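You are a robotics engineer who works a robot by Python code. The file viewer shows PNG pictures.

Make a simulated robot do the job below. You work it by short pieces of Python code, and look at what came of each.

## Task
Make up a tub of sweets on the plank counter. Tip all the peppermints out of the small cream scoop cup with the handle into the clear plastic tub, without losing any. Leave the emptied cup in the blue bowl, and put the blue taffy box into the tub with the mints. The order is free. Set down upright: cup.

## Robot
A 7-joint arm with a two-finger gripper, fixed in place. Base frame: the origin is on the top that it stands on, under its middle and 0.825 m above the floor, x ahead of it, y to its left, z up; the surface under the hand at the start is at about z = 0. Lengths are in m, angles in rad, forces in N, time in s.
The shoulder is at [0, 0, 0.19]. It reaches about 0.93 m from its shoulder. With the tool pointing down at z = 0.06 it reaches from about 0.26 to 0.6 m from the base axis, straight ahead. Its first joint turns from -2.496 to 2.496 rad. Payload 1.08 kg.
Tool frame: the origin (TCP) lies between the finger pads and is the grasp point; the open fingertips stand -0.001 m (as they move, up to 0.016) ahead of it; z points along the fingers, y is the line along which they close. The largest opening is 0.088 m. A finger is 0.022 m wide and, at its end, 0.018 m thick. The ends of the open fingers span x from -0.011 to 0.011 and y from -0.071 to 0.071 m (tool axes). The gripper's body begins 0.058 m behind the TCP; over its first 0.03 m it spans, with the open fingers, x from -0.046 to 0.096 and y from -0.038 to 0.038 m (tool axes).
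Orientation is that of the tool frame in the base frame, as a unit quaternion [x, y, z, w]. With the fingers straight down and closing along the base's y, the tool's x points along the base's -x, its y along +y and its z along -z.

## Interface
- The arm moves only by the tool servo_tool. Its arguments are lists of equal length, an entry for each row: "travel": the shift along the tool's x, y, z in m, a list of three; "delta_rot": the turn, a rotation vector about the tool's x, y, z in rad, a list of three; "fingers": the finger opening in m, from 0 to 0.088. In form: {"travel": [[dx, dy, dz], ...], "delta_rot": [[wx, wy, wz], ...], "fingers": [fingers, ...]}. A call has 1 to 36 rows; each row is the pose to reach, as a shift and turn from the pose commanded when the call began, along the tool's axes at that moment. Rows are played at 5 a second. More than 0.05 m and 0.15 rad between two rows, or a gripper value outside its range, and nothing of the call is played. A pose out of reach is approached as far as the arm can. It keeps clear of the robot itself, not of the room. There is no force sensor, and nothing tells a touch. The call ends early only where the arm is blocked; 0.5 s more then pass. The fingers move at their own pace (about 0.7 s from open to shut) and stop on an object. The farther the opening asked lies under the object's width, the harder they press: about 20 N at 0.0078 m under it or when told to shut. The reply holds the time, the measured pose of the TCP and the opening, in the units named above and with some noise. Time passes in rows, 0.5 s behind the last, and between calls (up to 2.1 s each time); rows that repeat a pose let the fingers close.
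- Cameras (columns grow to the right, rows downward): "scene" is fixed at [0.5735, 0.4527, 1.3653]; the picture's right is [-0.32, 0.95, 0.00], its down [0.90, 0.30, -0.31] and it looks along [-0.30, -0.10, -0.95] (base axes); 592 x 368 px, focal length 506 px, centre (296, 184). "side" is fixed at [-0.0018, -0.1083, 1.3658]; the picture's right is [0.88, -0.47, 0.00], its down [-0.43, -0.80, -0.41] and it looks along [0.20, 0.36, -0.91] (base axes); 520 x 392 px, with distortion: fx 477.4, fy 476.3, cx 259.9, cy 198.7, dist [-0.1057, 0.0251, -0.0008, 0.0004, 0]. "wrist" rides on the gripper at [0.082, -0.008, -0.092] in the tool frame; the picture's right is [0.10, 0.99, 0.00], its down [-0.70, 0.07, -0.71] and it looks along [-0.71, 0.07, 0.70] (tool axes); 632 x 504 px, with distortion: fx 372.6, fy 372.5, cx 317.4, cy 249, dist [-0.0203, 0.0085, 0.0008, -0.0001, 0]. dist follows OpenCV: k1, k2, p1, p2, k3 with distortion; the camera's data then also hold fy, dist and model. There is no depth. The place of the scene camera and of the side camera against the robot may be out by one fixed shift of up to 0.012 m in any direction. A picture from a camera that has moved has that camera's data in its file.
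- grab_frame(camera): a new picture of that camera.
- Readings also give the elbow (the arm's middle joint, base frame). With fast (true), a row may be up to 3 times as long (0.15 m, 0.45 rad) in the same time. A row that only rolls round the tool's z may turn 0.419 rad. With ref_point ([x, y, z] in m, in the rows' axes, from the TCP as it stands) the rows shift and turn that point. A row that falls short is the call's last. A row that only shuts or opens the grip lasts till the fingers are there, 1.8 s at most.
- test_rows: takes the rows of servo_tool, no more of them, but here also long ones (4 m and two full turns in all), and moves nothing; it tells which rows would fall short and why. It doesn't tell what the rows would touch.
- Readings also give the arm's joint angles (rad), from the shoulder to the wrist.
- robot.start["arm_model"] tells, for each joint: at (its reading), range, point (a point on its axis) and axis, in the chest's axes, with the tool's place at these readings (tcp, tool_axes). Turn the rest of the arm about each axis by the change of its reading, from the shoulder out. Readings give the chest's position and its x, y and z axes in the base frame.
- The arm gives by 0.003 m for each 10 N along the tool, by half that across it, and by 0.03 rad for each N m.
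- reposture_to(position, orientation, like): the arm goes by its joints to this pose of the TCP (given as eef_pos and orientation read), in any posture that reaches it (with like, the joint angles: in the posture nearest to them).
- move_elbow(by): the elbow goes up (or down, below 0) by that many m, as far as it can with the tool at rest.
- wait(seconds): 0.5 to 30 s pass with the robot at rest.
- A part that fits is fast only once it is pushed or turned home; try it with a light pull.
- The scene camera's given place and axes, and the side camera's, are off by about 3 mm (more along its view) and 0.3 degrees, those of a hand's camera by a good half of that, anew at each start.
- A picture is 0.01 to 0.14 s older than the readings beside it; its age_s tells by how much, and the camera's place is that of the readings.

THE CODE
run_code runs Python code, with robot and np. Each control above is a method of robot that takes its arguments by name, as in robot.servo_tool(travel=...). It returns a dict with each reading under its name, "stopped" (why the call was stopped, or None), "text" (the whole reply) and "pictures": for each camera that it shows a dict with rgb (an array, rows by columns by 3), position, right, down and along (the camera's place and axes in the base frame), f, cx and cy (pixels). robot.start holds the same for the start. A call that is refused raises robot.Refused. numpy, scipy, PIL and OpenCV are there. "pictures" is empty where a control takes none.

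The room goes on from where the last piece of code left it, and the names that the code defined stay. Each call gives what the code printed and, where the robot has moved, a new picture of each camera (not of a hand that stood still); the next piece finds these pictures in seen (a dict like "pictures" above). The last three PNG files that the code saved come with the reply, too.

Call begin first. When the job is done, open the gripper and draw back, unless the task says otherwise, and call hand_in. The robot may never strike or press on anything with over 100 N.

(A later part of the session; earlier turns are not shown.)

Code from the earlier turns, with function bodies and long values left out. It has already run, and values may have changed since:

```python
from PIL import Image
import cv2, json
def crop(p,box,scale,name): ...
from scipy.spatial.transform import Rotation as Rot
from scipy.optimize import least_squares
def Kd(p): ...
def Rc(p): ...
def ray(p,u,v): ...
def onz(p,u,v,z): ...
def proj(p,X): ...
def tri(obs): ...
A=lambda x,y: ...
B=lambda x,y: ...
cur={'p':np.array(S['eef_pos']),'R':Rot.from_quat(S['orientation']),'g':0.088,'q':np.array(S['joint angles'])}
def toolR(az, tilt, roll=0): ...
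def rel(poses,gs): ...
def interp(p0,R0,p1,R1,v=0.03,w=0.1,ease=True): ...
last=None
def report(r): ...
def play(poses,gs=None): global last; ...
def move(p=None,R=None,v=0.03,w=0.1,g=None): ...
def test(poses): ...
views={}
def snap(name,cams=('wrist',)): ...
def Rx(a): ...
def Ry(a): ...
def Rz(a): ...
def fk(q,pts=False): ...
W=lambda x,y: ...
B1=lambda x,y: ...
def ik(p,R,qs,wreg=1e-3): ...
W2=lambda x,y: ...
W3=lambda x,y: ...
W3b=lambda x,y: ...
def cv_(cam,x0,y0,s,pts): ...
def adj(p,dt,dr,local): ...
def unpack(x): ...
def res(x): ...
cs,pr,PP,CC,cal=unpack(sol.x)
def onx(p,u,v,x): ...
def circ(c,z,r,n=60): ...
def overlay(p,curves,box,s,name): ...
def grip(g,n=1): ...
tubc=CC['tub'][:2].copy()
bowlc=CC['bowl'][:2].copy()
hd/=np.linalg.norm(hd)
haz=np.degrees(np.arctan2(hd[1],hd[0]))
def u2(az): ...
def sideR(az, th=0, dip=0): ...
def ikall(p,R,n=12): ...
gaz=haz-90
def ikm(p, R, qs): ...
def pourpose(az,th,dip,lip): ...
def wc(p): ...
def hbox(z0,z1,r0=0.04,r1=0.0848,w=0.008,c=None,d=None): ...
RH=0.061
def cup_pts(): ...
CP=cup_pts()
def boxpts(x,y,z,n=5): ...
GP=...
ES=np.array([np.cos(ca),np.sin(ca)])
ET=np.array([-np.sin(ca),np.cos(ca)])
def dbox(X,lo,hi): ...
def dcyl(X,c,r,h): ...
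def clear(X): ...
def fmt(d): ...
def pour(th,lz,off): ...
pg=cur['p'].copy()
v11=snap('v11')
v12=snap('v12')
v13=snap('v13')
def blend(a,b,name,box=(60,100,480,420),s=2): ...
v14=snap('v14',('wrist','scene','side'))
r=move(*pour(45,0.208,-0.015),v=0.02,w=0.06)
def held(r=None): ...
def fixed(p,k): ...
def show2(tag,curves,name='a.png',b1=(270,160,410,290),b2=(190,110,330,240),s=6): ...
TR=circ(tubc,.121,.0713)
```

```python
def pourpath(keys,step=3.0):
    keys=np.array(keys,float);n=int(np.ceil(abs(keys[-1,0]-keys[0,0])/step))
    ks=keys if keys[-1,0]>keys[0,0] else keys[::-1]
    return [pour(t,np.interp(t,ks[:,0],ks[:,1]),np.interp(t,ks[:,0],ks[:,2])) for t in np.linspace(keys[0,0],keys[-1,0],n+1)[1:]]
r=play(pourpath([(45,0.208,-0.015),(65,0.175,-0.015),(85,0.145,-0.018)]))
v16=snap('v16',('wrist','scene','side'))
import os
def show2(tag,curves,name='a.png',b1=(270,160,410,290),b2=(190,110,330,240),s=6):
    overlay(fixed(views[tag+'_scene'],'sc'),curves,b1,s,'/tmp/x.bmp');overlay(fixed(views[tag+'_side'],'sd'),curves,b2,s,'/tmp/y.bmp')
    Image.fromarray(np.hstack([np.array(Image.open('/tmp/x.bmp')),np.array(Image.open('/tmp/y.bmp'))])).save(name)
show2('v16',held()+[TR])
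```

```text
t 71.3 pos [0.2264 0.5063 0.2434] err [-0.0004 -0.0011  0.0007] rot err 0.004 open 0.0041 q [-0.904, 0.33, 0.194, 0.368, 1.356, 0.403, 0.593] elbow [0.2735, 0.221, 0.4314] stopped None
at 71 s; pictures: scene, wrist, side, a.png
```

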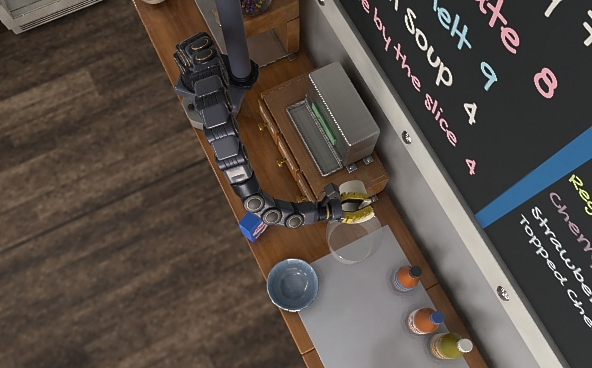

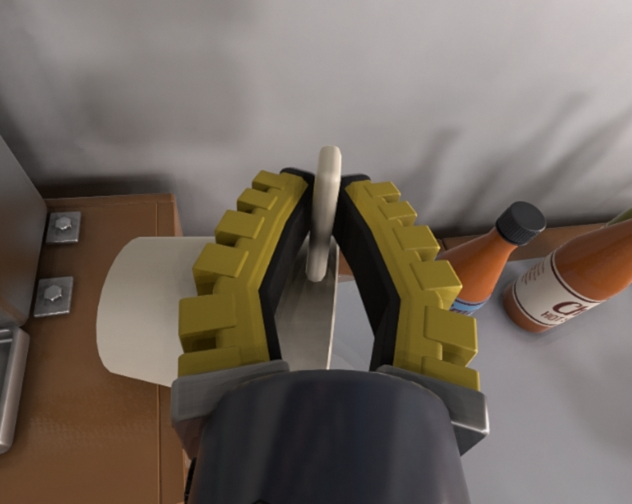

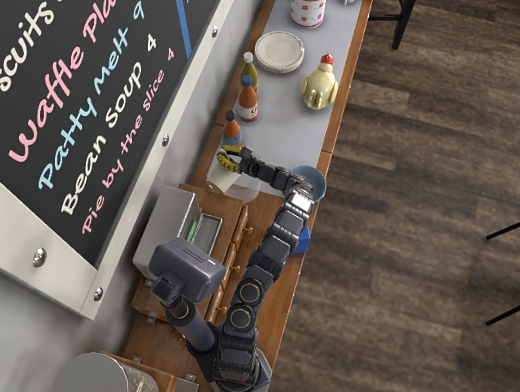

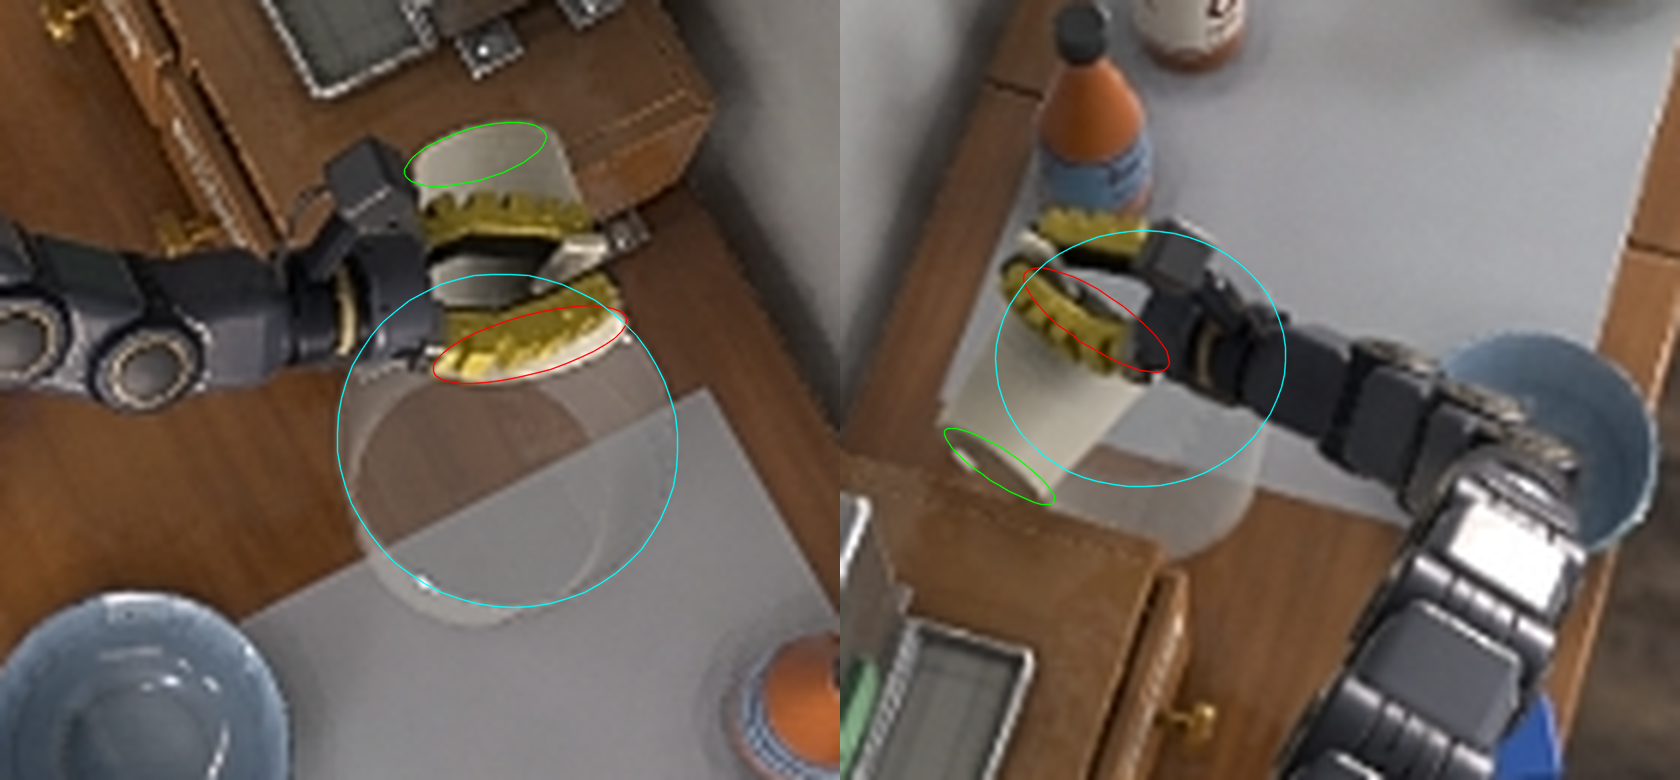

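```python
keys=[(85,0.145,-0.018),(100,0.127,-0.016),(112,0.117,-0.016),(125,0.112,-0.018)]
ps=pourpath(keys,1.5)
for p,R in ps[::4]+ps[-1:]: print(fmt(clear(p+R.apply(CP))),'|',fmt(clear(p+R.apply(GP))))
r=play(ps)
robot.wait(seconds=1)
v17=snap('v17',('wrist','scene','side'))
show2('v17',[TR])
```

```text
cab 17 tub 25 straw 64 | cab 78 tub 86 straw 100
cab 19 tub 23 straw 69 | cab 77 tub 83 straw 112
cab 20 tub 21 straw 72 | tub 71 cab 76 bottle 108
tub 21 cab 23 straw 75 | tub 61 cab 77 bottle 99
tub 21 cab 27 straw 79 | tub 51 cab 79 bottle 91
tub 23 cab 32 straw 83 | tub 42 cab 82 bottle 83
tub 25 cab 37 straw 87 | tub 34 bottle 77 cab 85
tub 26 cab 40 straw 89 | tub 30 bottle 75 cab 87
t 77.2 pos [0.2867 0.5392 0.1977] err [-0.0004 -0.      0.0003] rot err 0.001 open 0.0046 q [-0.841, 0.44, 0.122, 0.239, 1.417, 0.445, 1.492] elbow [0.3015, 0.2507, 0.363] stopped None
at 78 s; pictures: scene, wrist, side, a.png
```

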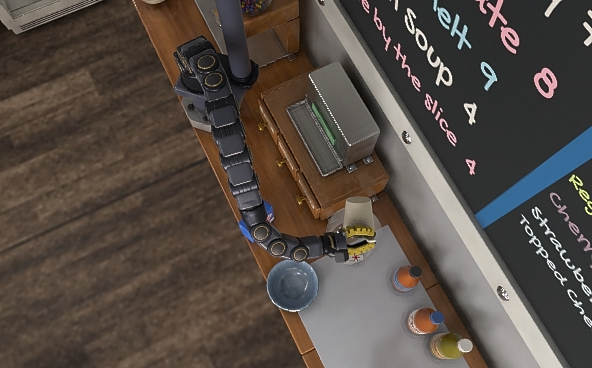

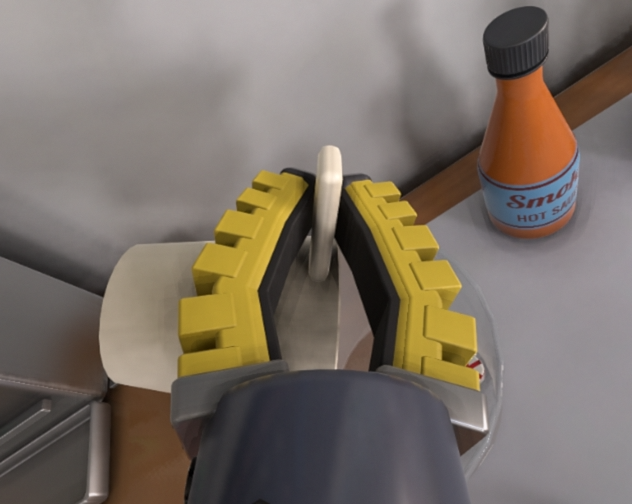

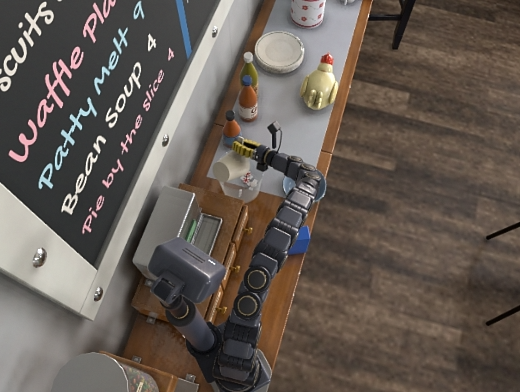

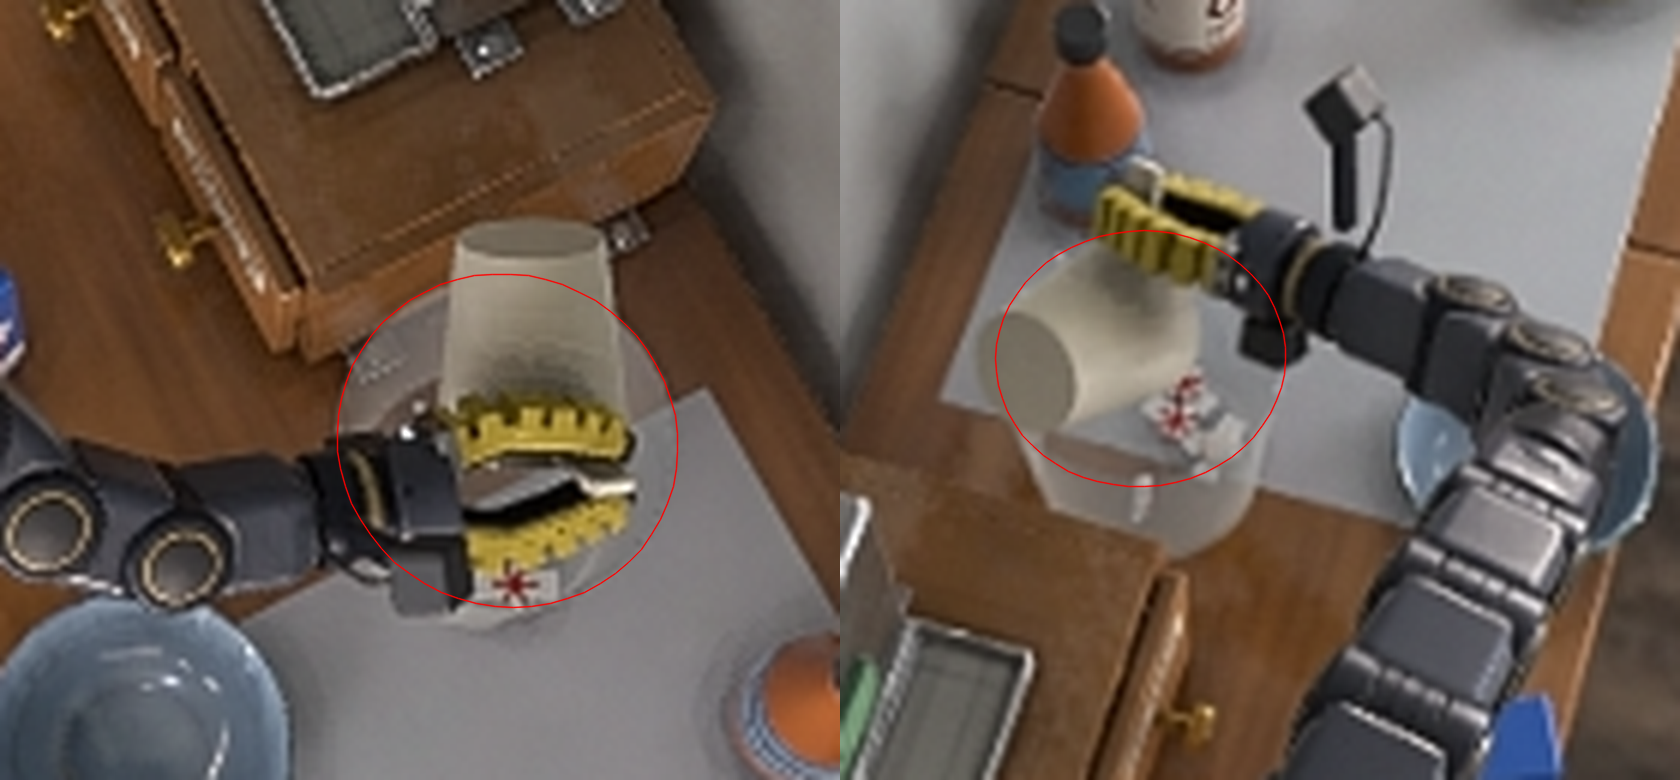

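```python
r=play(pourpath([(125,0.112,-0.018),(112,0.122,-0.016),(100,0.134,-0.016),(85,0.152,-0.018),(65,0.18,-0.015),(45,0.21,-0.015)],3))
r=move([0.21,0.38,0.28],sideR(125,18,12),v=0.025,w=0.08)
r=move([0.21,0.26,0.275],sideR(140,0,8),v=0.025,w=0.08)
v18=snap('v18',('wrist','scene','side'))
show2('v18',[],b1=(250,150,390,280),b2=(195,130,335,260))
```

```text
t 83.9 pos [0.1793 0.4723 0.2738] err [-0.0014 -0.0003 -0.0005] rot err 0.005 open 0.0044 q [-0.927, 0.255, 0.279, 0.454, 1.258, 0.347, -0.22] elbow [0.2565, 0.1771, 0.4689] stopped None
t 86.1 pos [0.2104 0.3793 0.2807] err [ 0.0004 -0.0007  0.0007] rot err 0.003 open 0.0044 q [-0.661, 0.239, 0.278, 0.468, 0.958, 0.405, -0.639] elbow [0.2849, 0.1024, 0.4757] stopped None
t 88.2 pos [0.2113 0.2611 0.2756] err [0.0013 0.0011 0.0006] rot err 0.001 open 0.0044 q [-0.396, 0.262, 0.236, 0.447, 0.635, 0.541, -1.004] elbow [0.3139, 0.0421, 0.4645] stopped None
at 88 s; pictures: scene, wrist, side, a.png
```

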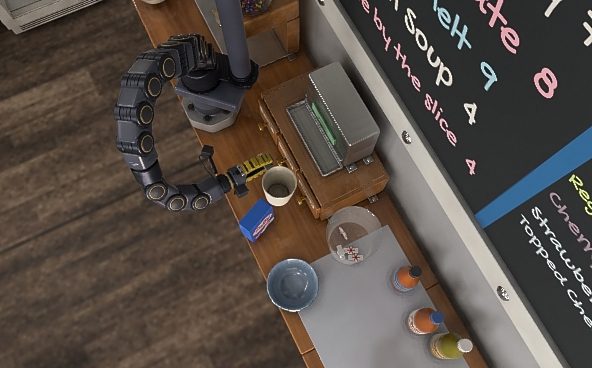

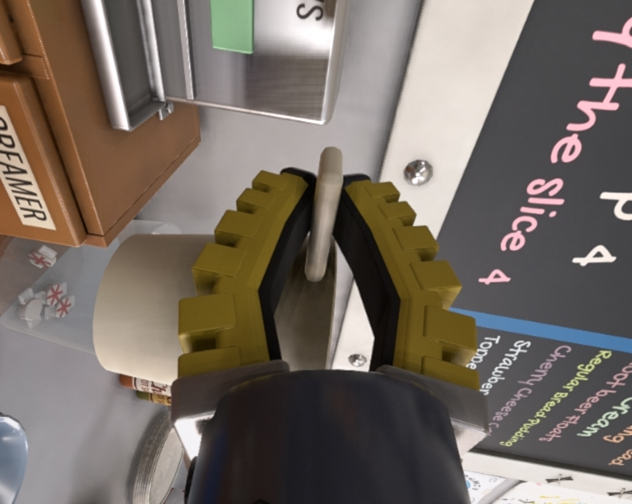

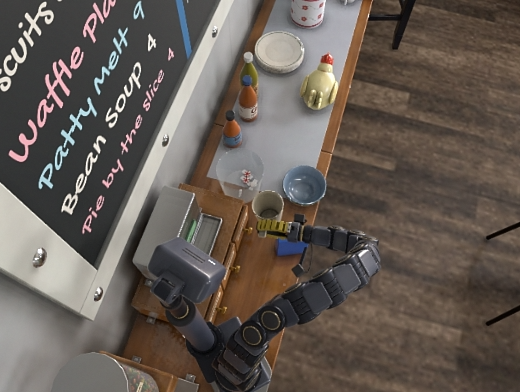

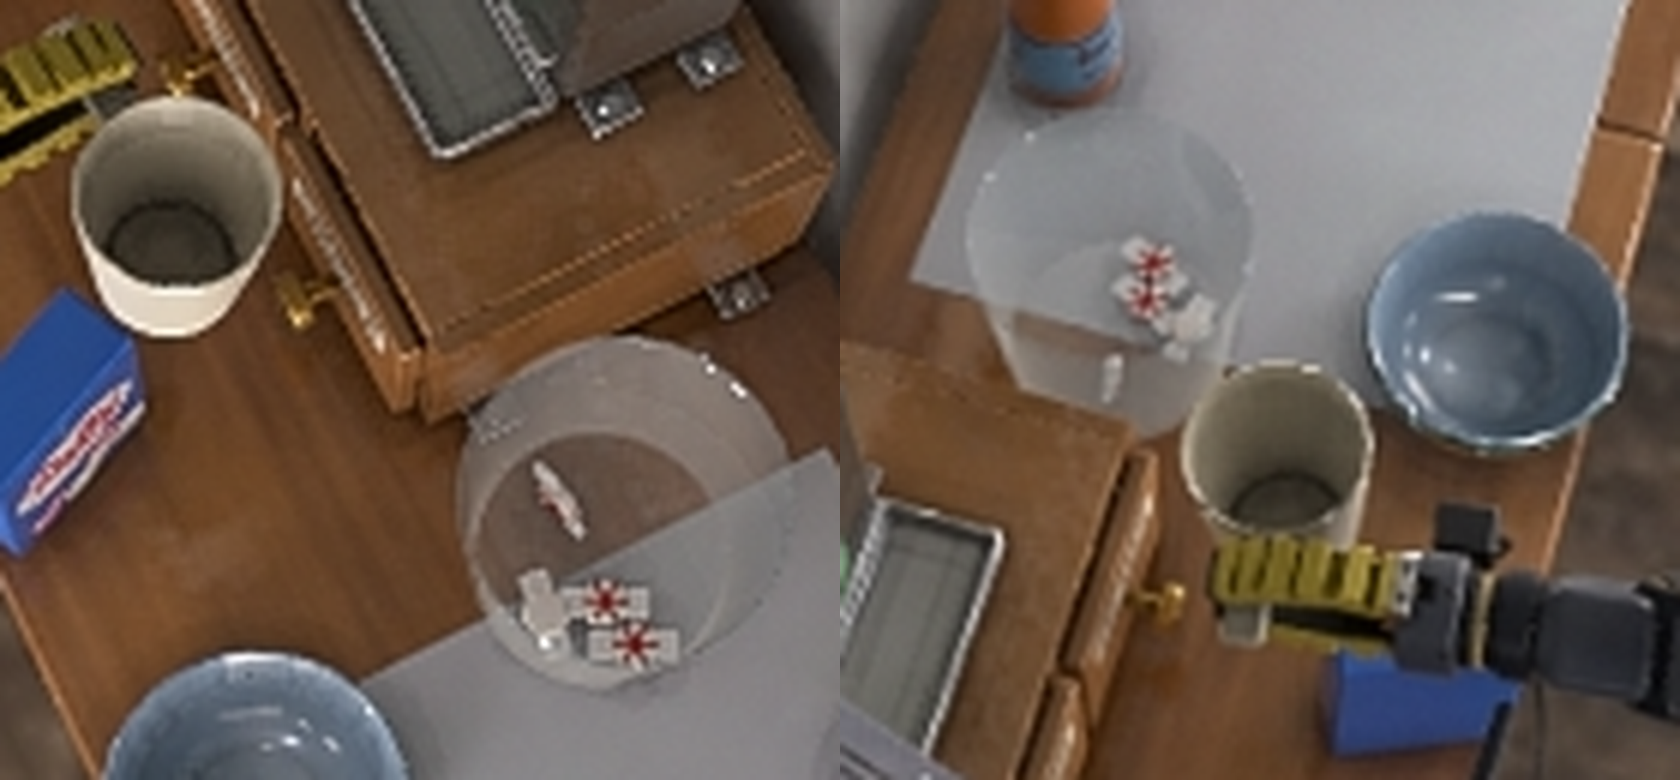

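```python
c2=np.array([0.200,0.200])
pd=np.r_[c2+RH*hd,pg[2]]
R=sideR(gaz)
print(fmt(clear(pd+R.apply(CP))),'|',fmt(clear(pd+R.apply(GP))))
way=[(pd+[0,0,0.17],sideR(gaz,0,8)),(pd+[0,0,0.05],R),(pd+[0,0,0.012],R),(pd,R),(pd-0.035*u2(gaz),R),(pd-0.07*u2(gaz)+[0,0,0.03],sideR(gaz,0,20))]
t=test(way)['text'];print(t)
for al in (10,15,20): print(al,ikm(pd,toolR(haz,al,180),np.array([-0.7,0.22,0,0.64,0,0.1,-0.3])))
for a in (200,250,290,315,345,45,135,170):
    print(a,ikm(np.r_[bowlc+RH*u2(a)[:2],0.085],toolR(a,15,180),np.array([-0.75,0.5,0,0.1,0,0.4,np.radians(((225-a)+180)%360-180)])))
if t.startswith('every'):
    for p,R in way[:3]: r=move(p,R,v=0.02,w=0.07)
    v19=snap('v19',('wrist','scene','side'))
    blend(v11,v19,'a.png')
```

```text
box 36 cab 54 straw 177 | box 82 cab 106 bowl 211
every row is in reach
10 (np.float64(0.0), array([-0.752,  0.204, -0.004,  0.639, -0.51 ,  0.049,  0.04 ]))
15 (np.float64(0.0), array([-0.784,  0.216, -0.002,  0.616, -0.393,  0.095, -0.05 ]))
20 (np.float64(0.0), array([-0.791,  0.23 , -0.155,  0.593,  0.361,  0.14 , -0.632]))
200 (np.float64(0.0), array([-0.73 ,  0.484, -0.008,  0.082,  0.102,  0.534,  0.387]))
250 (np.float64(0.0), array([-0.755,  0.485,  0.005,  0.082, -0.12 ,  0.531, -0.465]))
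290 (np.float64(0.0), array([-0.756,  0.492,  0.004,  0.075, -0.243,  0.49 , -1.135]))
315 (np.float64(0.0), array([-0.738,  0.498, -0.008,  0.068, -0.266,  0.458, -1.551]))
345 (np.float64(0.0), array([-0.688,  0.507, -0.041,  0.056, -0.231,  0.422, -2.054]))
45 (np.float64(0.0056), array([-0.326,  0.575, -0.293, -0.042, -0.129,  0.446, -3.002]))
135 (np.float64(0.0), array([-0.74 ,  0.497,  0.   ,  0.07 ,  0.266,  0.464,  1.475]))
170 (np.float64(0.0), array([-0.724,  0.489, -0.011,  0.078,  0.21 ,  0.508,  0.893]))
t 90.7 pos [0.1796 0.1415 0.2495] err [ 0.0002 -0.0011  0.0002] rot err 0.005 open 0.0044 q [-0.236, 0.286, 0.155, 0.436, 0.312, 0.62, -1.222] elbow [0.3289, 0.0178, 0.456] stopped None
t 93.1 pos [0.1787 0.1415 0.1281] err [-0.0007 -0.0011 -0.0012] rot err 0.003 open 0.0044 q [-0.314, 0.447, 0.185, 0.368, 0.305, 0.614, -1.4] elbow [0.3669, 0.042, 0.3168] stopped None
t 94.2 pos [0.1779 0.1419 0.0911] err [-0.0015 -0.0007 -0.0002] rot err 0.003 open 0.0044 q [-0.335, 0.492, 0.183, 0.339, 0.326, 0.614, -1.442] elbow [0.3668, 0.0484, 0.2811] stopped None
at 94 s; pictures: scene, wrist, side, a.png
```

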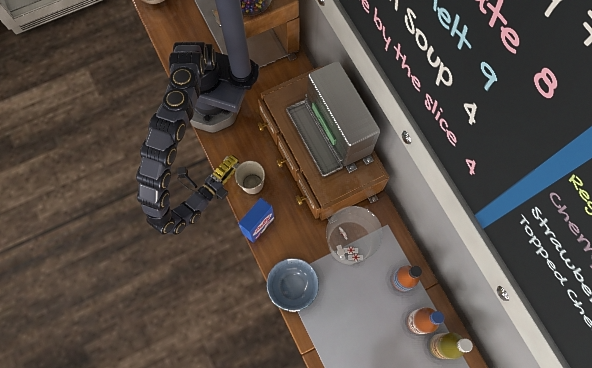

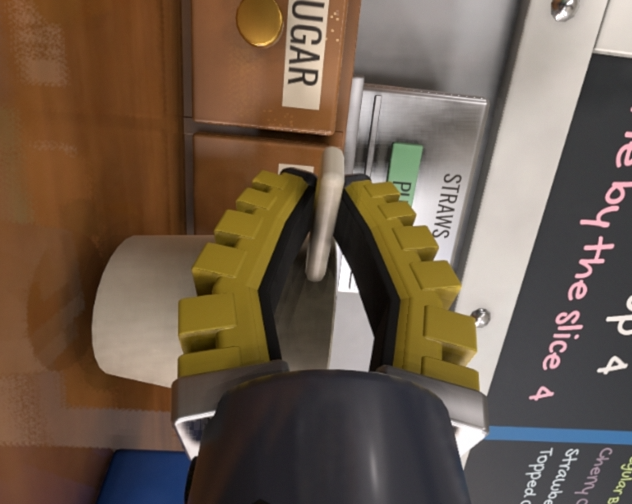

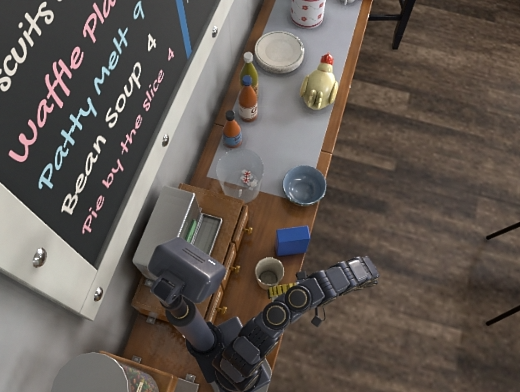

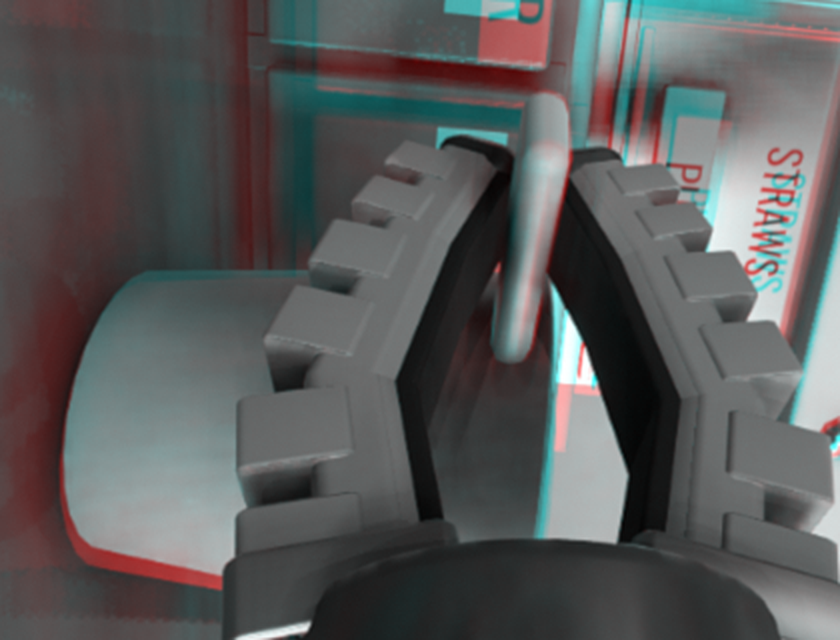

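```python
r=move(pd+[0,0,0.0005],v=0.004)
v20=snap('v20')
play([(cur['p'],cur['R'])]*4,[0.005,0.01,0.018,0.032]);grip(0.032,1)
v21=snap('v21')
Image.fromarray(np.hstack([v20['rgb'][100:420,60:480],v21['rgb'][100:420,60:480]])).resize((1680,640),Image.LANCZOS).save('a.png')
r=move(*way[4],v=0.012)
r=move(*way[5],v=0.02,w=0.07)
v22=snap('v22',('wrist','scene','side'))
```

```text
t 95.4 pos [0.1782 0.1421 0.0806] err [-0.0012 -0.0005  0.0008] rot err 0.003 open 0.0044 q [-0.342, 0.504, 0.182, 0.33, 0.335, 0.616, -1.454] elbow [0.3659, 0.0504, 0.2685] stopped None
t 96.8 pos [0.1781 0.1421 0.0806] err [-0.0013 -0.0005  0.0008] rot err 0.003 open 0.0342 q [-0.342, 0.504, 0.182, 0.33, 0.335, 0.616, -1.454] elbow [0.3659, 0.0504, 0.2685] stopped None
t 97.1 pos [0.1781 0.1421 0.0806] err [-0.0013 -0.0005  0.0008] rot err 0.003 open 0.0342 q [-0.342, 0.504, 0.182, 0.33, 0.335, 0.616, -1.454] elbow [0.3659, 0.0504, 0.2685] stopped None
t 98.4 pos [0.2104 0.1304 0.0812] err [-0.002  -0.0004  0.0019] rot err 0.003 open 0.0342 q [-0.325, 0.52, 0.185, 0.281, 0.33, 0.668, -1.424] elbow [0.3778, 0.0429, 0.2678] stopped None
t 100.2 pos [0.2438 0.1189 0.1097] err [-0.0015 -0.0001  0.0004] rot err 0.007 open 0.0342 q [-0.269, 0.415, 0.178, 0.332, 0.22, 0.578, -1.333] elbow [0.37, 0.0241, 0.3604] stopped None
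at 100 s; pictures: scene, wrist, side, a.png
```

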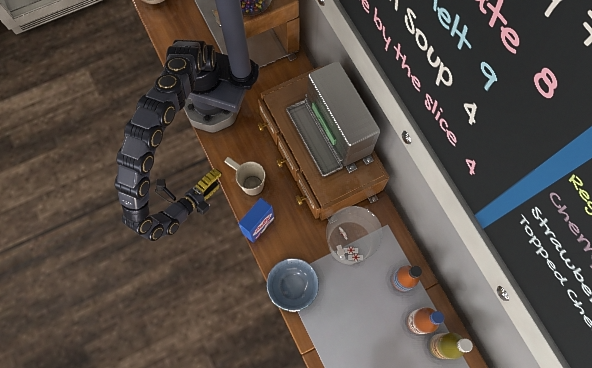

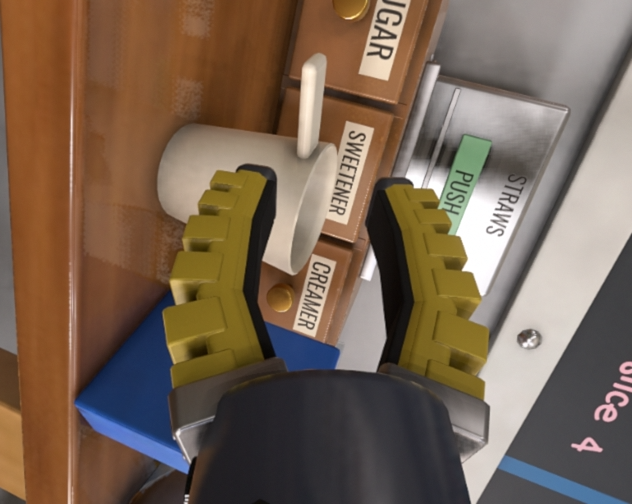

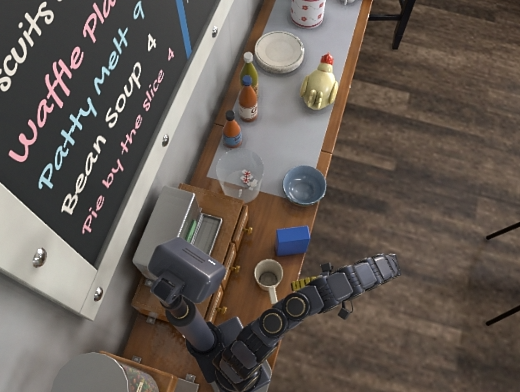

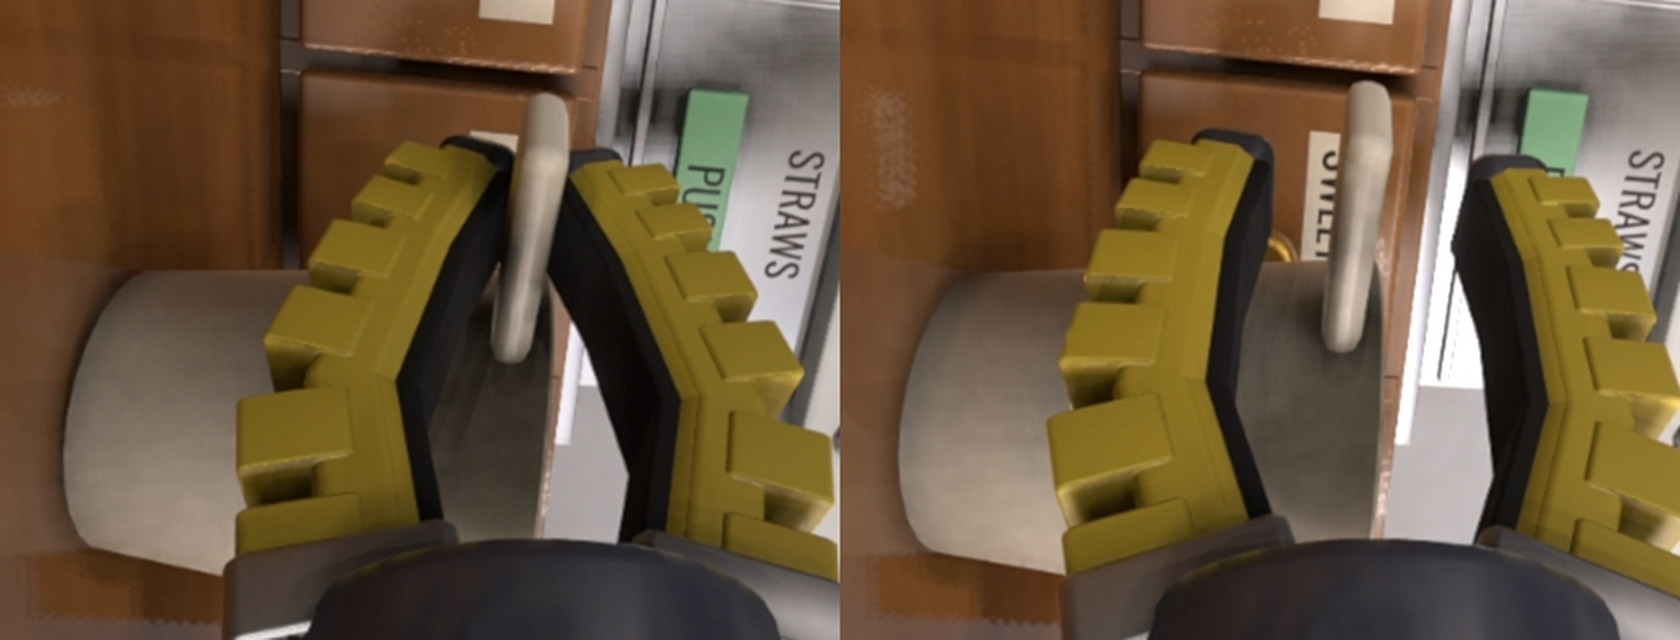

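```python
Rtop=toolR(haz,15,180);print(Rtop.as_matrix())
ph=np.r_[c2+RH*hd,0.076]
zt=Rtop.apply([0,0,1])
way=[(np.array([0.25,0.14,0.18]),sideR(gaz,0,55)),(ph-0.08*zt,Rtop),(ph,Rtop)]
t=test(way)['text'];print(t)
prev=(cur['p'],cur['R'])
for p,R in way:
    print(min(min(clear(pi+Ri.apply(GP)).values()) for pi,Ri in interp(*prev,p,R)));prev=(p,R)
if t.startswith('every'):
    grip(0.04,1)
    for p,R in way[:2]: r=move(p,R,v=0.02,w=0.08)
    v23=snap('v23',('wrist','scene','side'))
    overlay(wc(v23),hbox(.075,.0815,c=c2)+[circ(c2,.085,.04)],(200,0,440,260),4,'a.png')
```

```text
[[-0.3256 -0.9415 -0.0872]
 [-0.9094  0.3371 -0.2437]
 [ 0.2588  0.     -0.9659]]
every row is in reach
0.07654967194827106
0.07387794354758899
0.05702810878494846
t 100.8 pos [0.2438 0.1189 0.1097] err [-0.0015 -0.0001  0.0004] rot err 0.007 open 0.0413 q [-0.269, 0.415, 0.178, 0.332, 0.22, 0.578, -1.333] elbow [0.37, 0.0241, 0.3604] stopped None
t 103.6 pos [0.2489 0.1408 0.1801] err [-0.0011  0.0008  0.0001] rot err 0.008 open 0.0413 q [-0.269, 0.206, 0.047, 0.473, 0.267, 0.389, -1.162] elbow [0.2819, 0.0607, 0.5183] stopped None
t 106.6 pos [0.1864 0.1606 0.1535] err [-0.     -0.0015  0.0002] rot err 0.004 open 0.0413 q [-0.785, 0.134, -0.204, 0.59, 0.492, 0.222, -0.757] elbow [0.1228, 0.2041, 0.5267] stopped None
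at 107 s; pictures: scene, wrist, side, a.png
```

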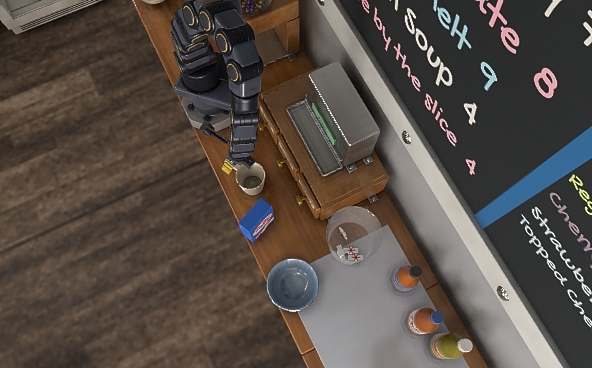

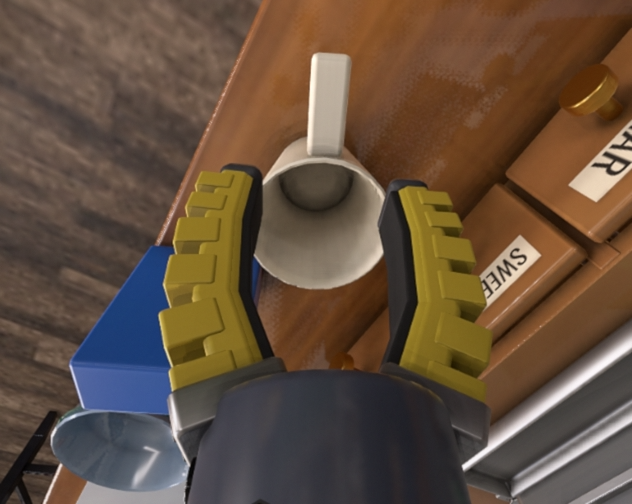

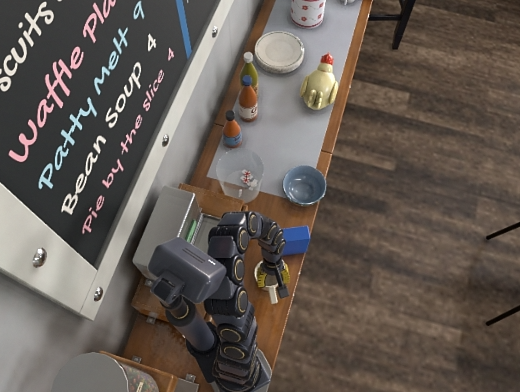

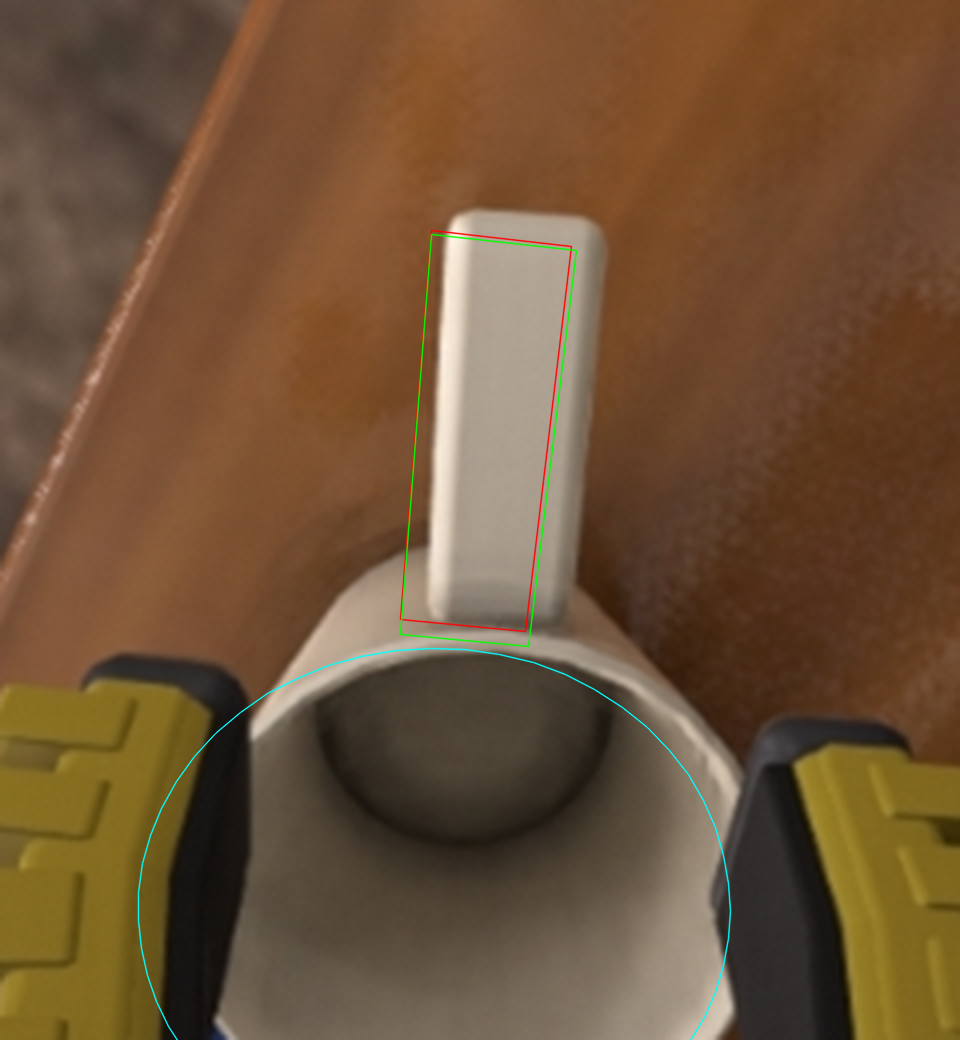

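```python
w=wc(v23);U=lambda x,y:(200+x/4-.5,y/4-.5)
he=onz(w,*U(527,212),0.079);hr=onz(w,*U(499,620),0.080)
d=(he-hr)[:2];print(he,hr,np.linalg.norm(d),np.degrees(np.arctan2(d[1],d[0])))
rimuv=[U(480,648),U(300,700),U(700,725),(320,290),(270,272),(365,275)]
X=np.array([onz(w,*uv,0.085)[:2] for uv in rimuv])
s=least_squares(lambda a:np.linalg.norm(X-a[:2],axis=1)-a[2],[.2,.2,.04]);print(s.x,s.fun)
c3=s.x[:2];hd3=d/np.linalg.norm(d);haz3=np.degrees(np.arctan2(d[1],d[0]))
print(np.cross(np.r_[hd3,0],np.r_[he[:2]-c3,0]),(he[:2]-c3)@hd3)
Rtop=toolR(haz3,15,180);zt=Rtop.apply([0,0,1])
ph=np.r_[he[:2]-0.0235*hd3,0.078]+0.003*zt
print(ph,test([(ph-0.03*zt,Rtop),(ph,Rtop)])['text'])
r=move(ph-0.03*zt,Rtop,v=0.015)
r=move(ph,Rtop,v=0.01)
grip(0.026,2)
v24=snap('v24')
crop(v24,(230,110,430,310),5,'a.png')
```

```text
[0.1682 0.1181 0.079 ] [0.1817 0.1614 0.08  ] 0.04538856047462834 -107.36327501549249
[0.1933 0.2004 0.0392] [-0.0005  0.0004  0.0002  0.0003 -0.0003 -0.0001]
[0.     0.     0.0006] 0.08610489536637338
[0.1749 0.1398 0.0751] every row is in reach
t 108.1 pos [0.177  0.1472 0.1042] err [-0.0003  0.      0.0001] rot err 0.006 open 0.0413 q [-0.808, 0.183, -0.152, 0.62, 0.473, 0.129, -0.791] elbow [0.1481, 0.2142, 0.489] stopped None
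t 109.7 pos [0.1776 0.1407 0.0908] err [0.0027 0.0009 0.0157] rot err 0.02 open 0.0434 q [-0.778, 0.201, -0.126, 0.623, 0.445, 0.103, -0.815] elbow [0.1655, 0.2118, 0.4773] stopped stopped in row 5: the arm was blocked; the commanded pose is now the measured one
t: 109.7
eef_pos: [0.1776, 0.1407, 0.0908]
orientation: [-0.588, 0.799, -0.068, -0.108]
opening: 0.0434
joint angles: [-0.778, 0.201, -0.126, 0.623, 0.445, 0.103, -0.815]
elbow: [0.1655, 0.2118, 0.4773]
joints allow a turn about the tool's z of: [2.967, -3.491]
chest position: [-0.0004, -0.0009, 0.2753]
chest axes: [[1.0, 0.0, 0.0], [0.0, 1.0, 0.0], [0.0, 0.0, 1.0]]
stopped in row 5: the arm was blocked; the commanded pose is now the measured one
Traceback (most recent call last):
  File "code35", line 14, in <module>
    r=move(ph,Rtop,v=0.01)
  File "code3", line 41, in move
    return play(ps,[cur['g'] if g is None else g]*len(ps))
  File "code3", line 35, in play
    print(r['text']); cur['p']=np.array(r['eef_pos']);cur['R']=Rot.from_quat(r['orientation']); raise RuntimeError('stopped')
                                                                                                ^^^^^^^^^^^^^^^^^^^^^^^^^^^^^
RuntimeError: stopped
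at 110 s; pictures: scene, wrist, side
```

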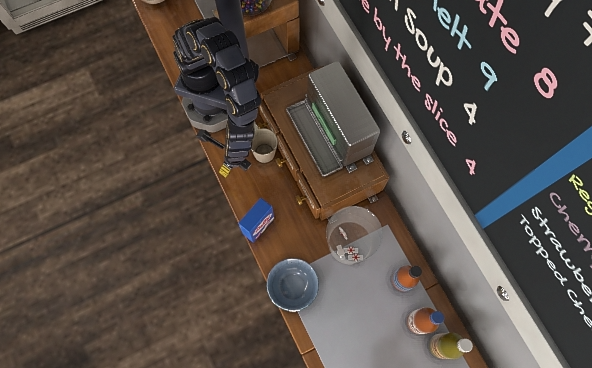

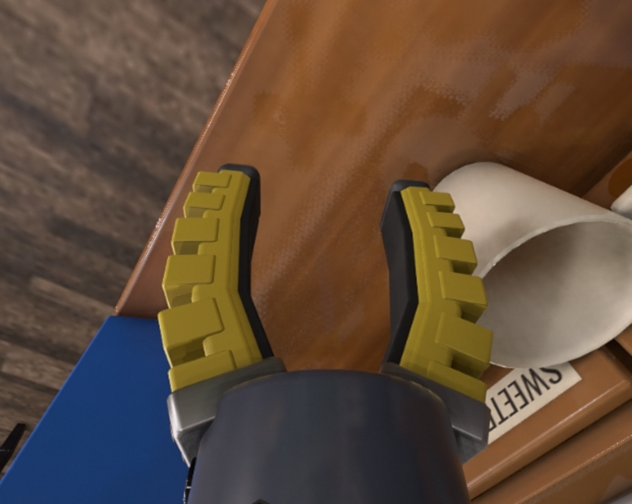

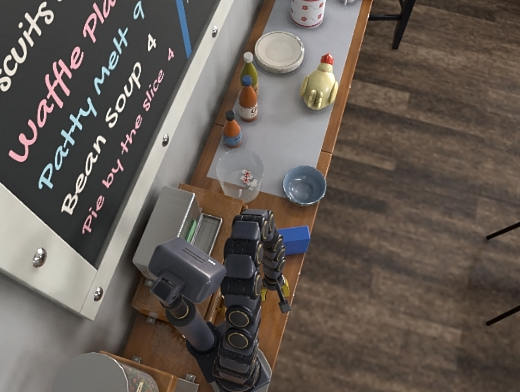

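```python
rb=last
v25=snap('v25',('wrist','scene','side'))
print(robot.grab_frame(camera='wrist')['text'])
crop(views['v25_scene'],(175,70,315,200),7,'a.png')
crop(views['v23_scene'],(175,70,315,200),7,'b.png')
crop(v25,(380,120,632,420),4,'c.png')
```

```text
taken
at 110 s; pictures: a.png, b.png, c.png
```

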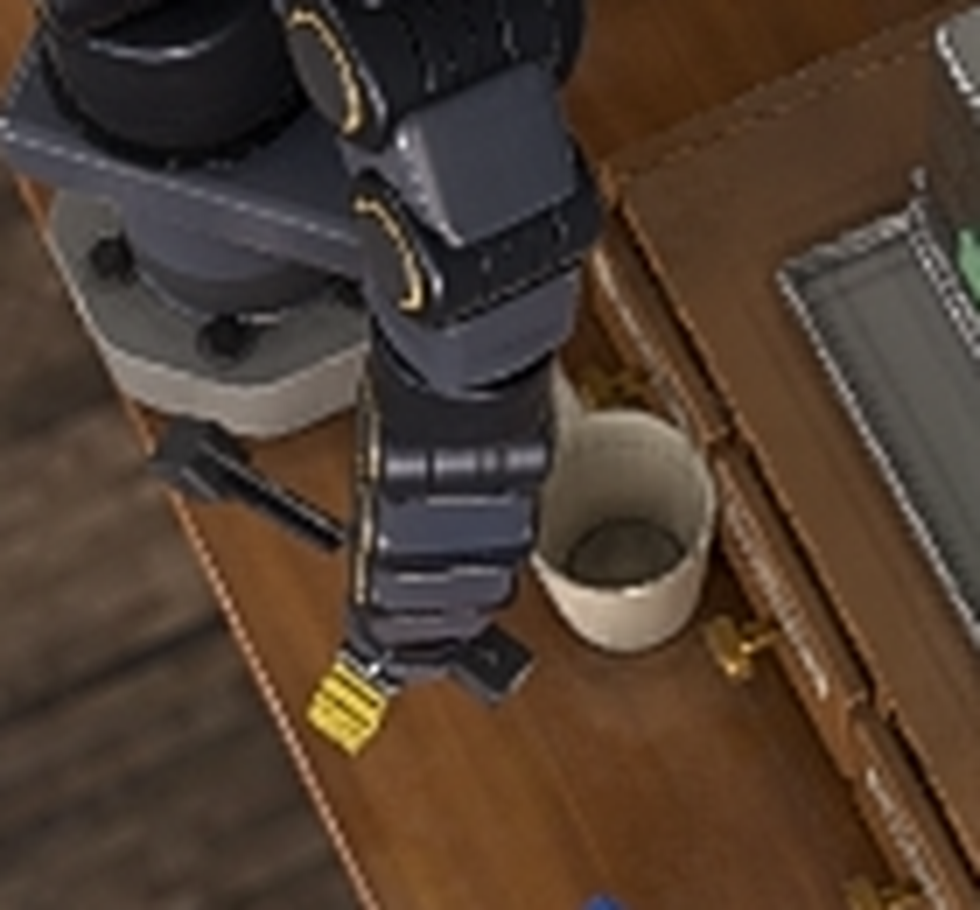

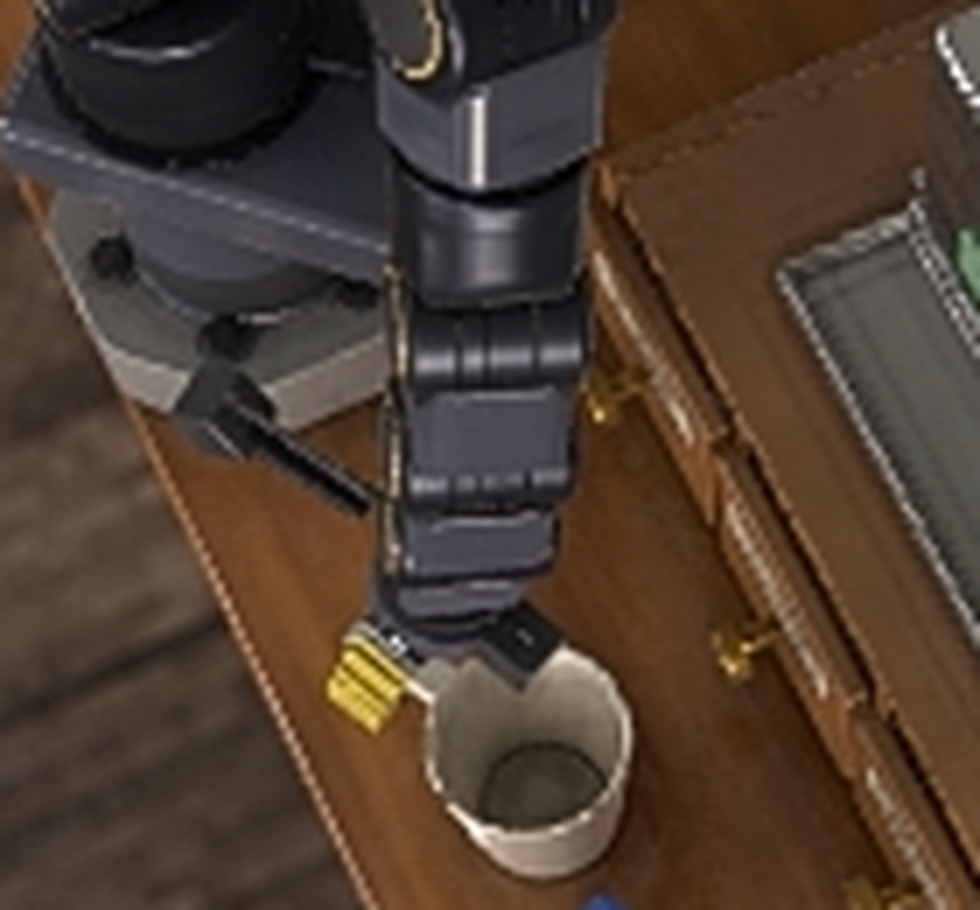

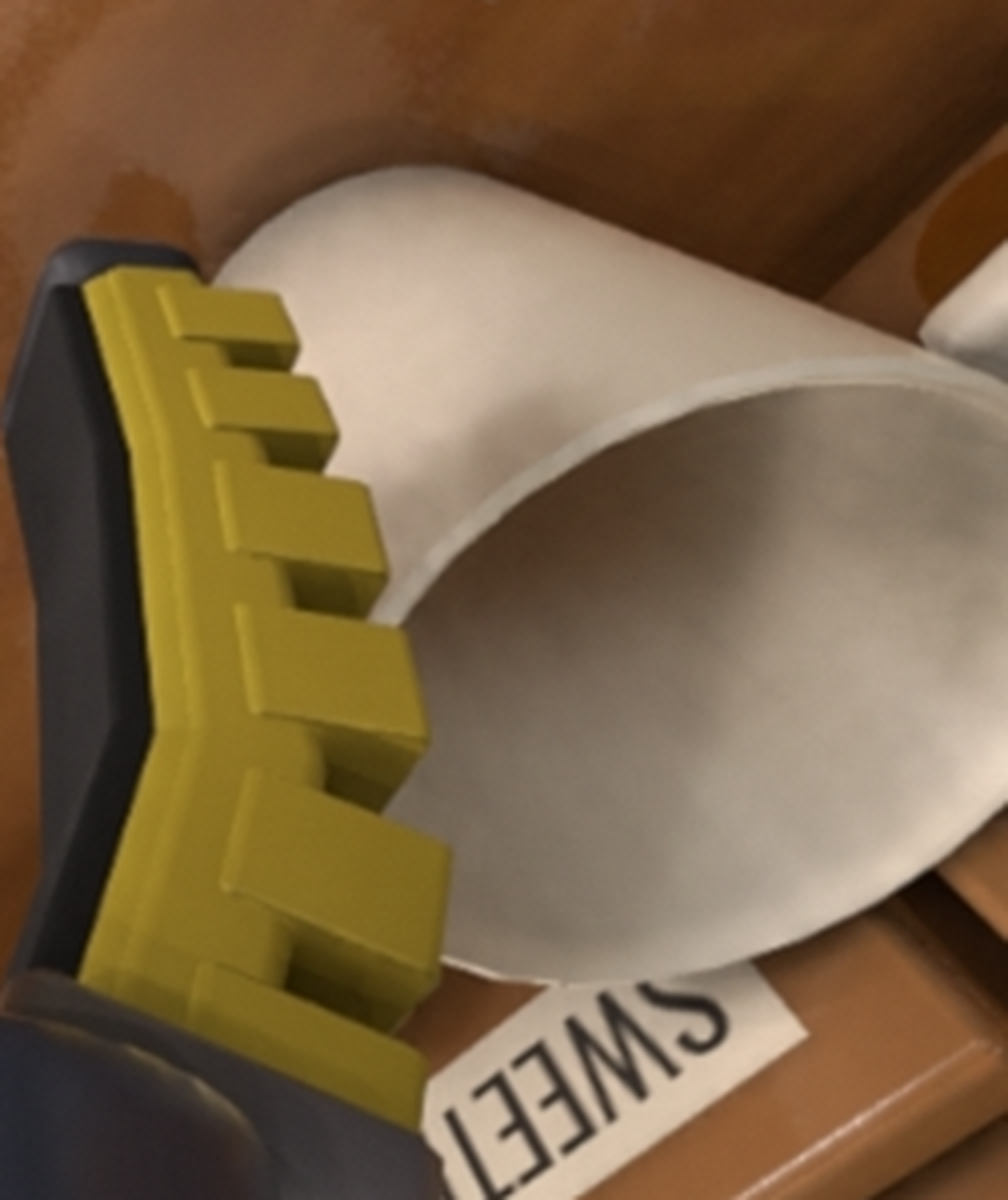

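```python
w=wc(v25);U=lambda x,y:(380+x/4-.5,120+y/4-.5)
rimuv=[U(375,620),U(480,505),U(640,405),U(800,355),U(960,358),U(445,968),U(600,985),U(780,950),U(930,870),U(1005,808)]
X=np.array([onz(w,*uv,0.085)[:2] for uv in rimuv])
s=least_squares(lambda a:np.linalg.norm(X-a[:2],axis=1)-a[2],[.12,.2,.04]);print(s.x,s.fun)
c4=s.x[:2]
print('base',[np.linalg.norm(onz(w,*U(*uv),0)[:2]-c4) for uv in [(215,280),(300,200),(420,165)]])
U2=lambda x,y:(175+x/7-.5,70+y/7-.5)
print('scene rim',onz(cs['sc'],*U2(625,500),.085),'handle',onz(cs['sc'],*U2(565,410),.08),onz(cs['sc'],*U2(555,370),.08))
print('st',c4@ES,c4@ET)
print('in tool',cur['R'].inv().apply(np.r_[c4,.085]-cur['p']))
print(cur['R'].as_matrix(),fk(cur['q'],True)[2])
```

```text
[0.0921 0.197  0.0397] [-0.0001 -0.0002 -0.0002  0.0001  0.0002  0.0006 -0.0005  0.0001 -0.     -0.0001]
base [np.float64(0.029268876271215875), np.float64(0.029355774341737847), np.float64(0.02941881760482973)]
scene rim [0.0901 0.2015 0.085 ] handle [0.0592 0.165  0.08  ] [0.0441 0.1553 0.08  ]
st 0.2048976626939666 0.07274243855872521
in tool [-0.0291  0.0983  0.0003]
[[-0.2855 -0.9539 -0.0926]
 [-0.9245  0.2996 -0.2356]
 [ 0.2524  0.0183 -0.9674]] [[0.     0.     0.275 ]
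 [0.008  0.0078 0.3299]
 [0.0236 0.0232 0.3814]
 [0.0462 0.0455 0.4275]
 [0.0637 0.0726 0.4733]
 [0.0758 0.1042 0.518 ]
 [0.1048 0.1487 0.5357]
 [0.1398 0.1894 0.5199]
 [0.1677 0.2111 0.4764]
 [0.1779 0.2056 0.4216]
 [0.1878 0.2002 0.3688]
 [0.1929 0.192  0.3136]
 [0.1929 0.1813 0.2587]
 [0.1873 0.1671 0.2006]
 [0.1767 0.1398 0.0894]]
at 110 s; pictures: none, as the robot has not moved
```

```python
cur['g']=0.04
p1=cur['p']+[0.01,0.01,0.07]
Rv=toolR(285,7,180)
way=[(p1,cur['R']),(np.array([0.15,0.20,0.20]),Rv)]
t=test(way)['text'];print(t)
r=move(*way[0],v=0.015)
v26=snap('v26',('wrist','scene','side'))
```

```text
every row is in reach
t 111.9 pos [0.1885 0.1493 0.1594] err [ 0.0009 -0.0014 -0.0014] rot err 0.004 open 0.0434 q [-0.756, 0.122, -0.182, 0.597, 0.421, 0.218, -0.791] elbow [0.1318, 0.1939, 0.5371] stopped None
at 112 s; pictures: scene, wrist, side
```

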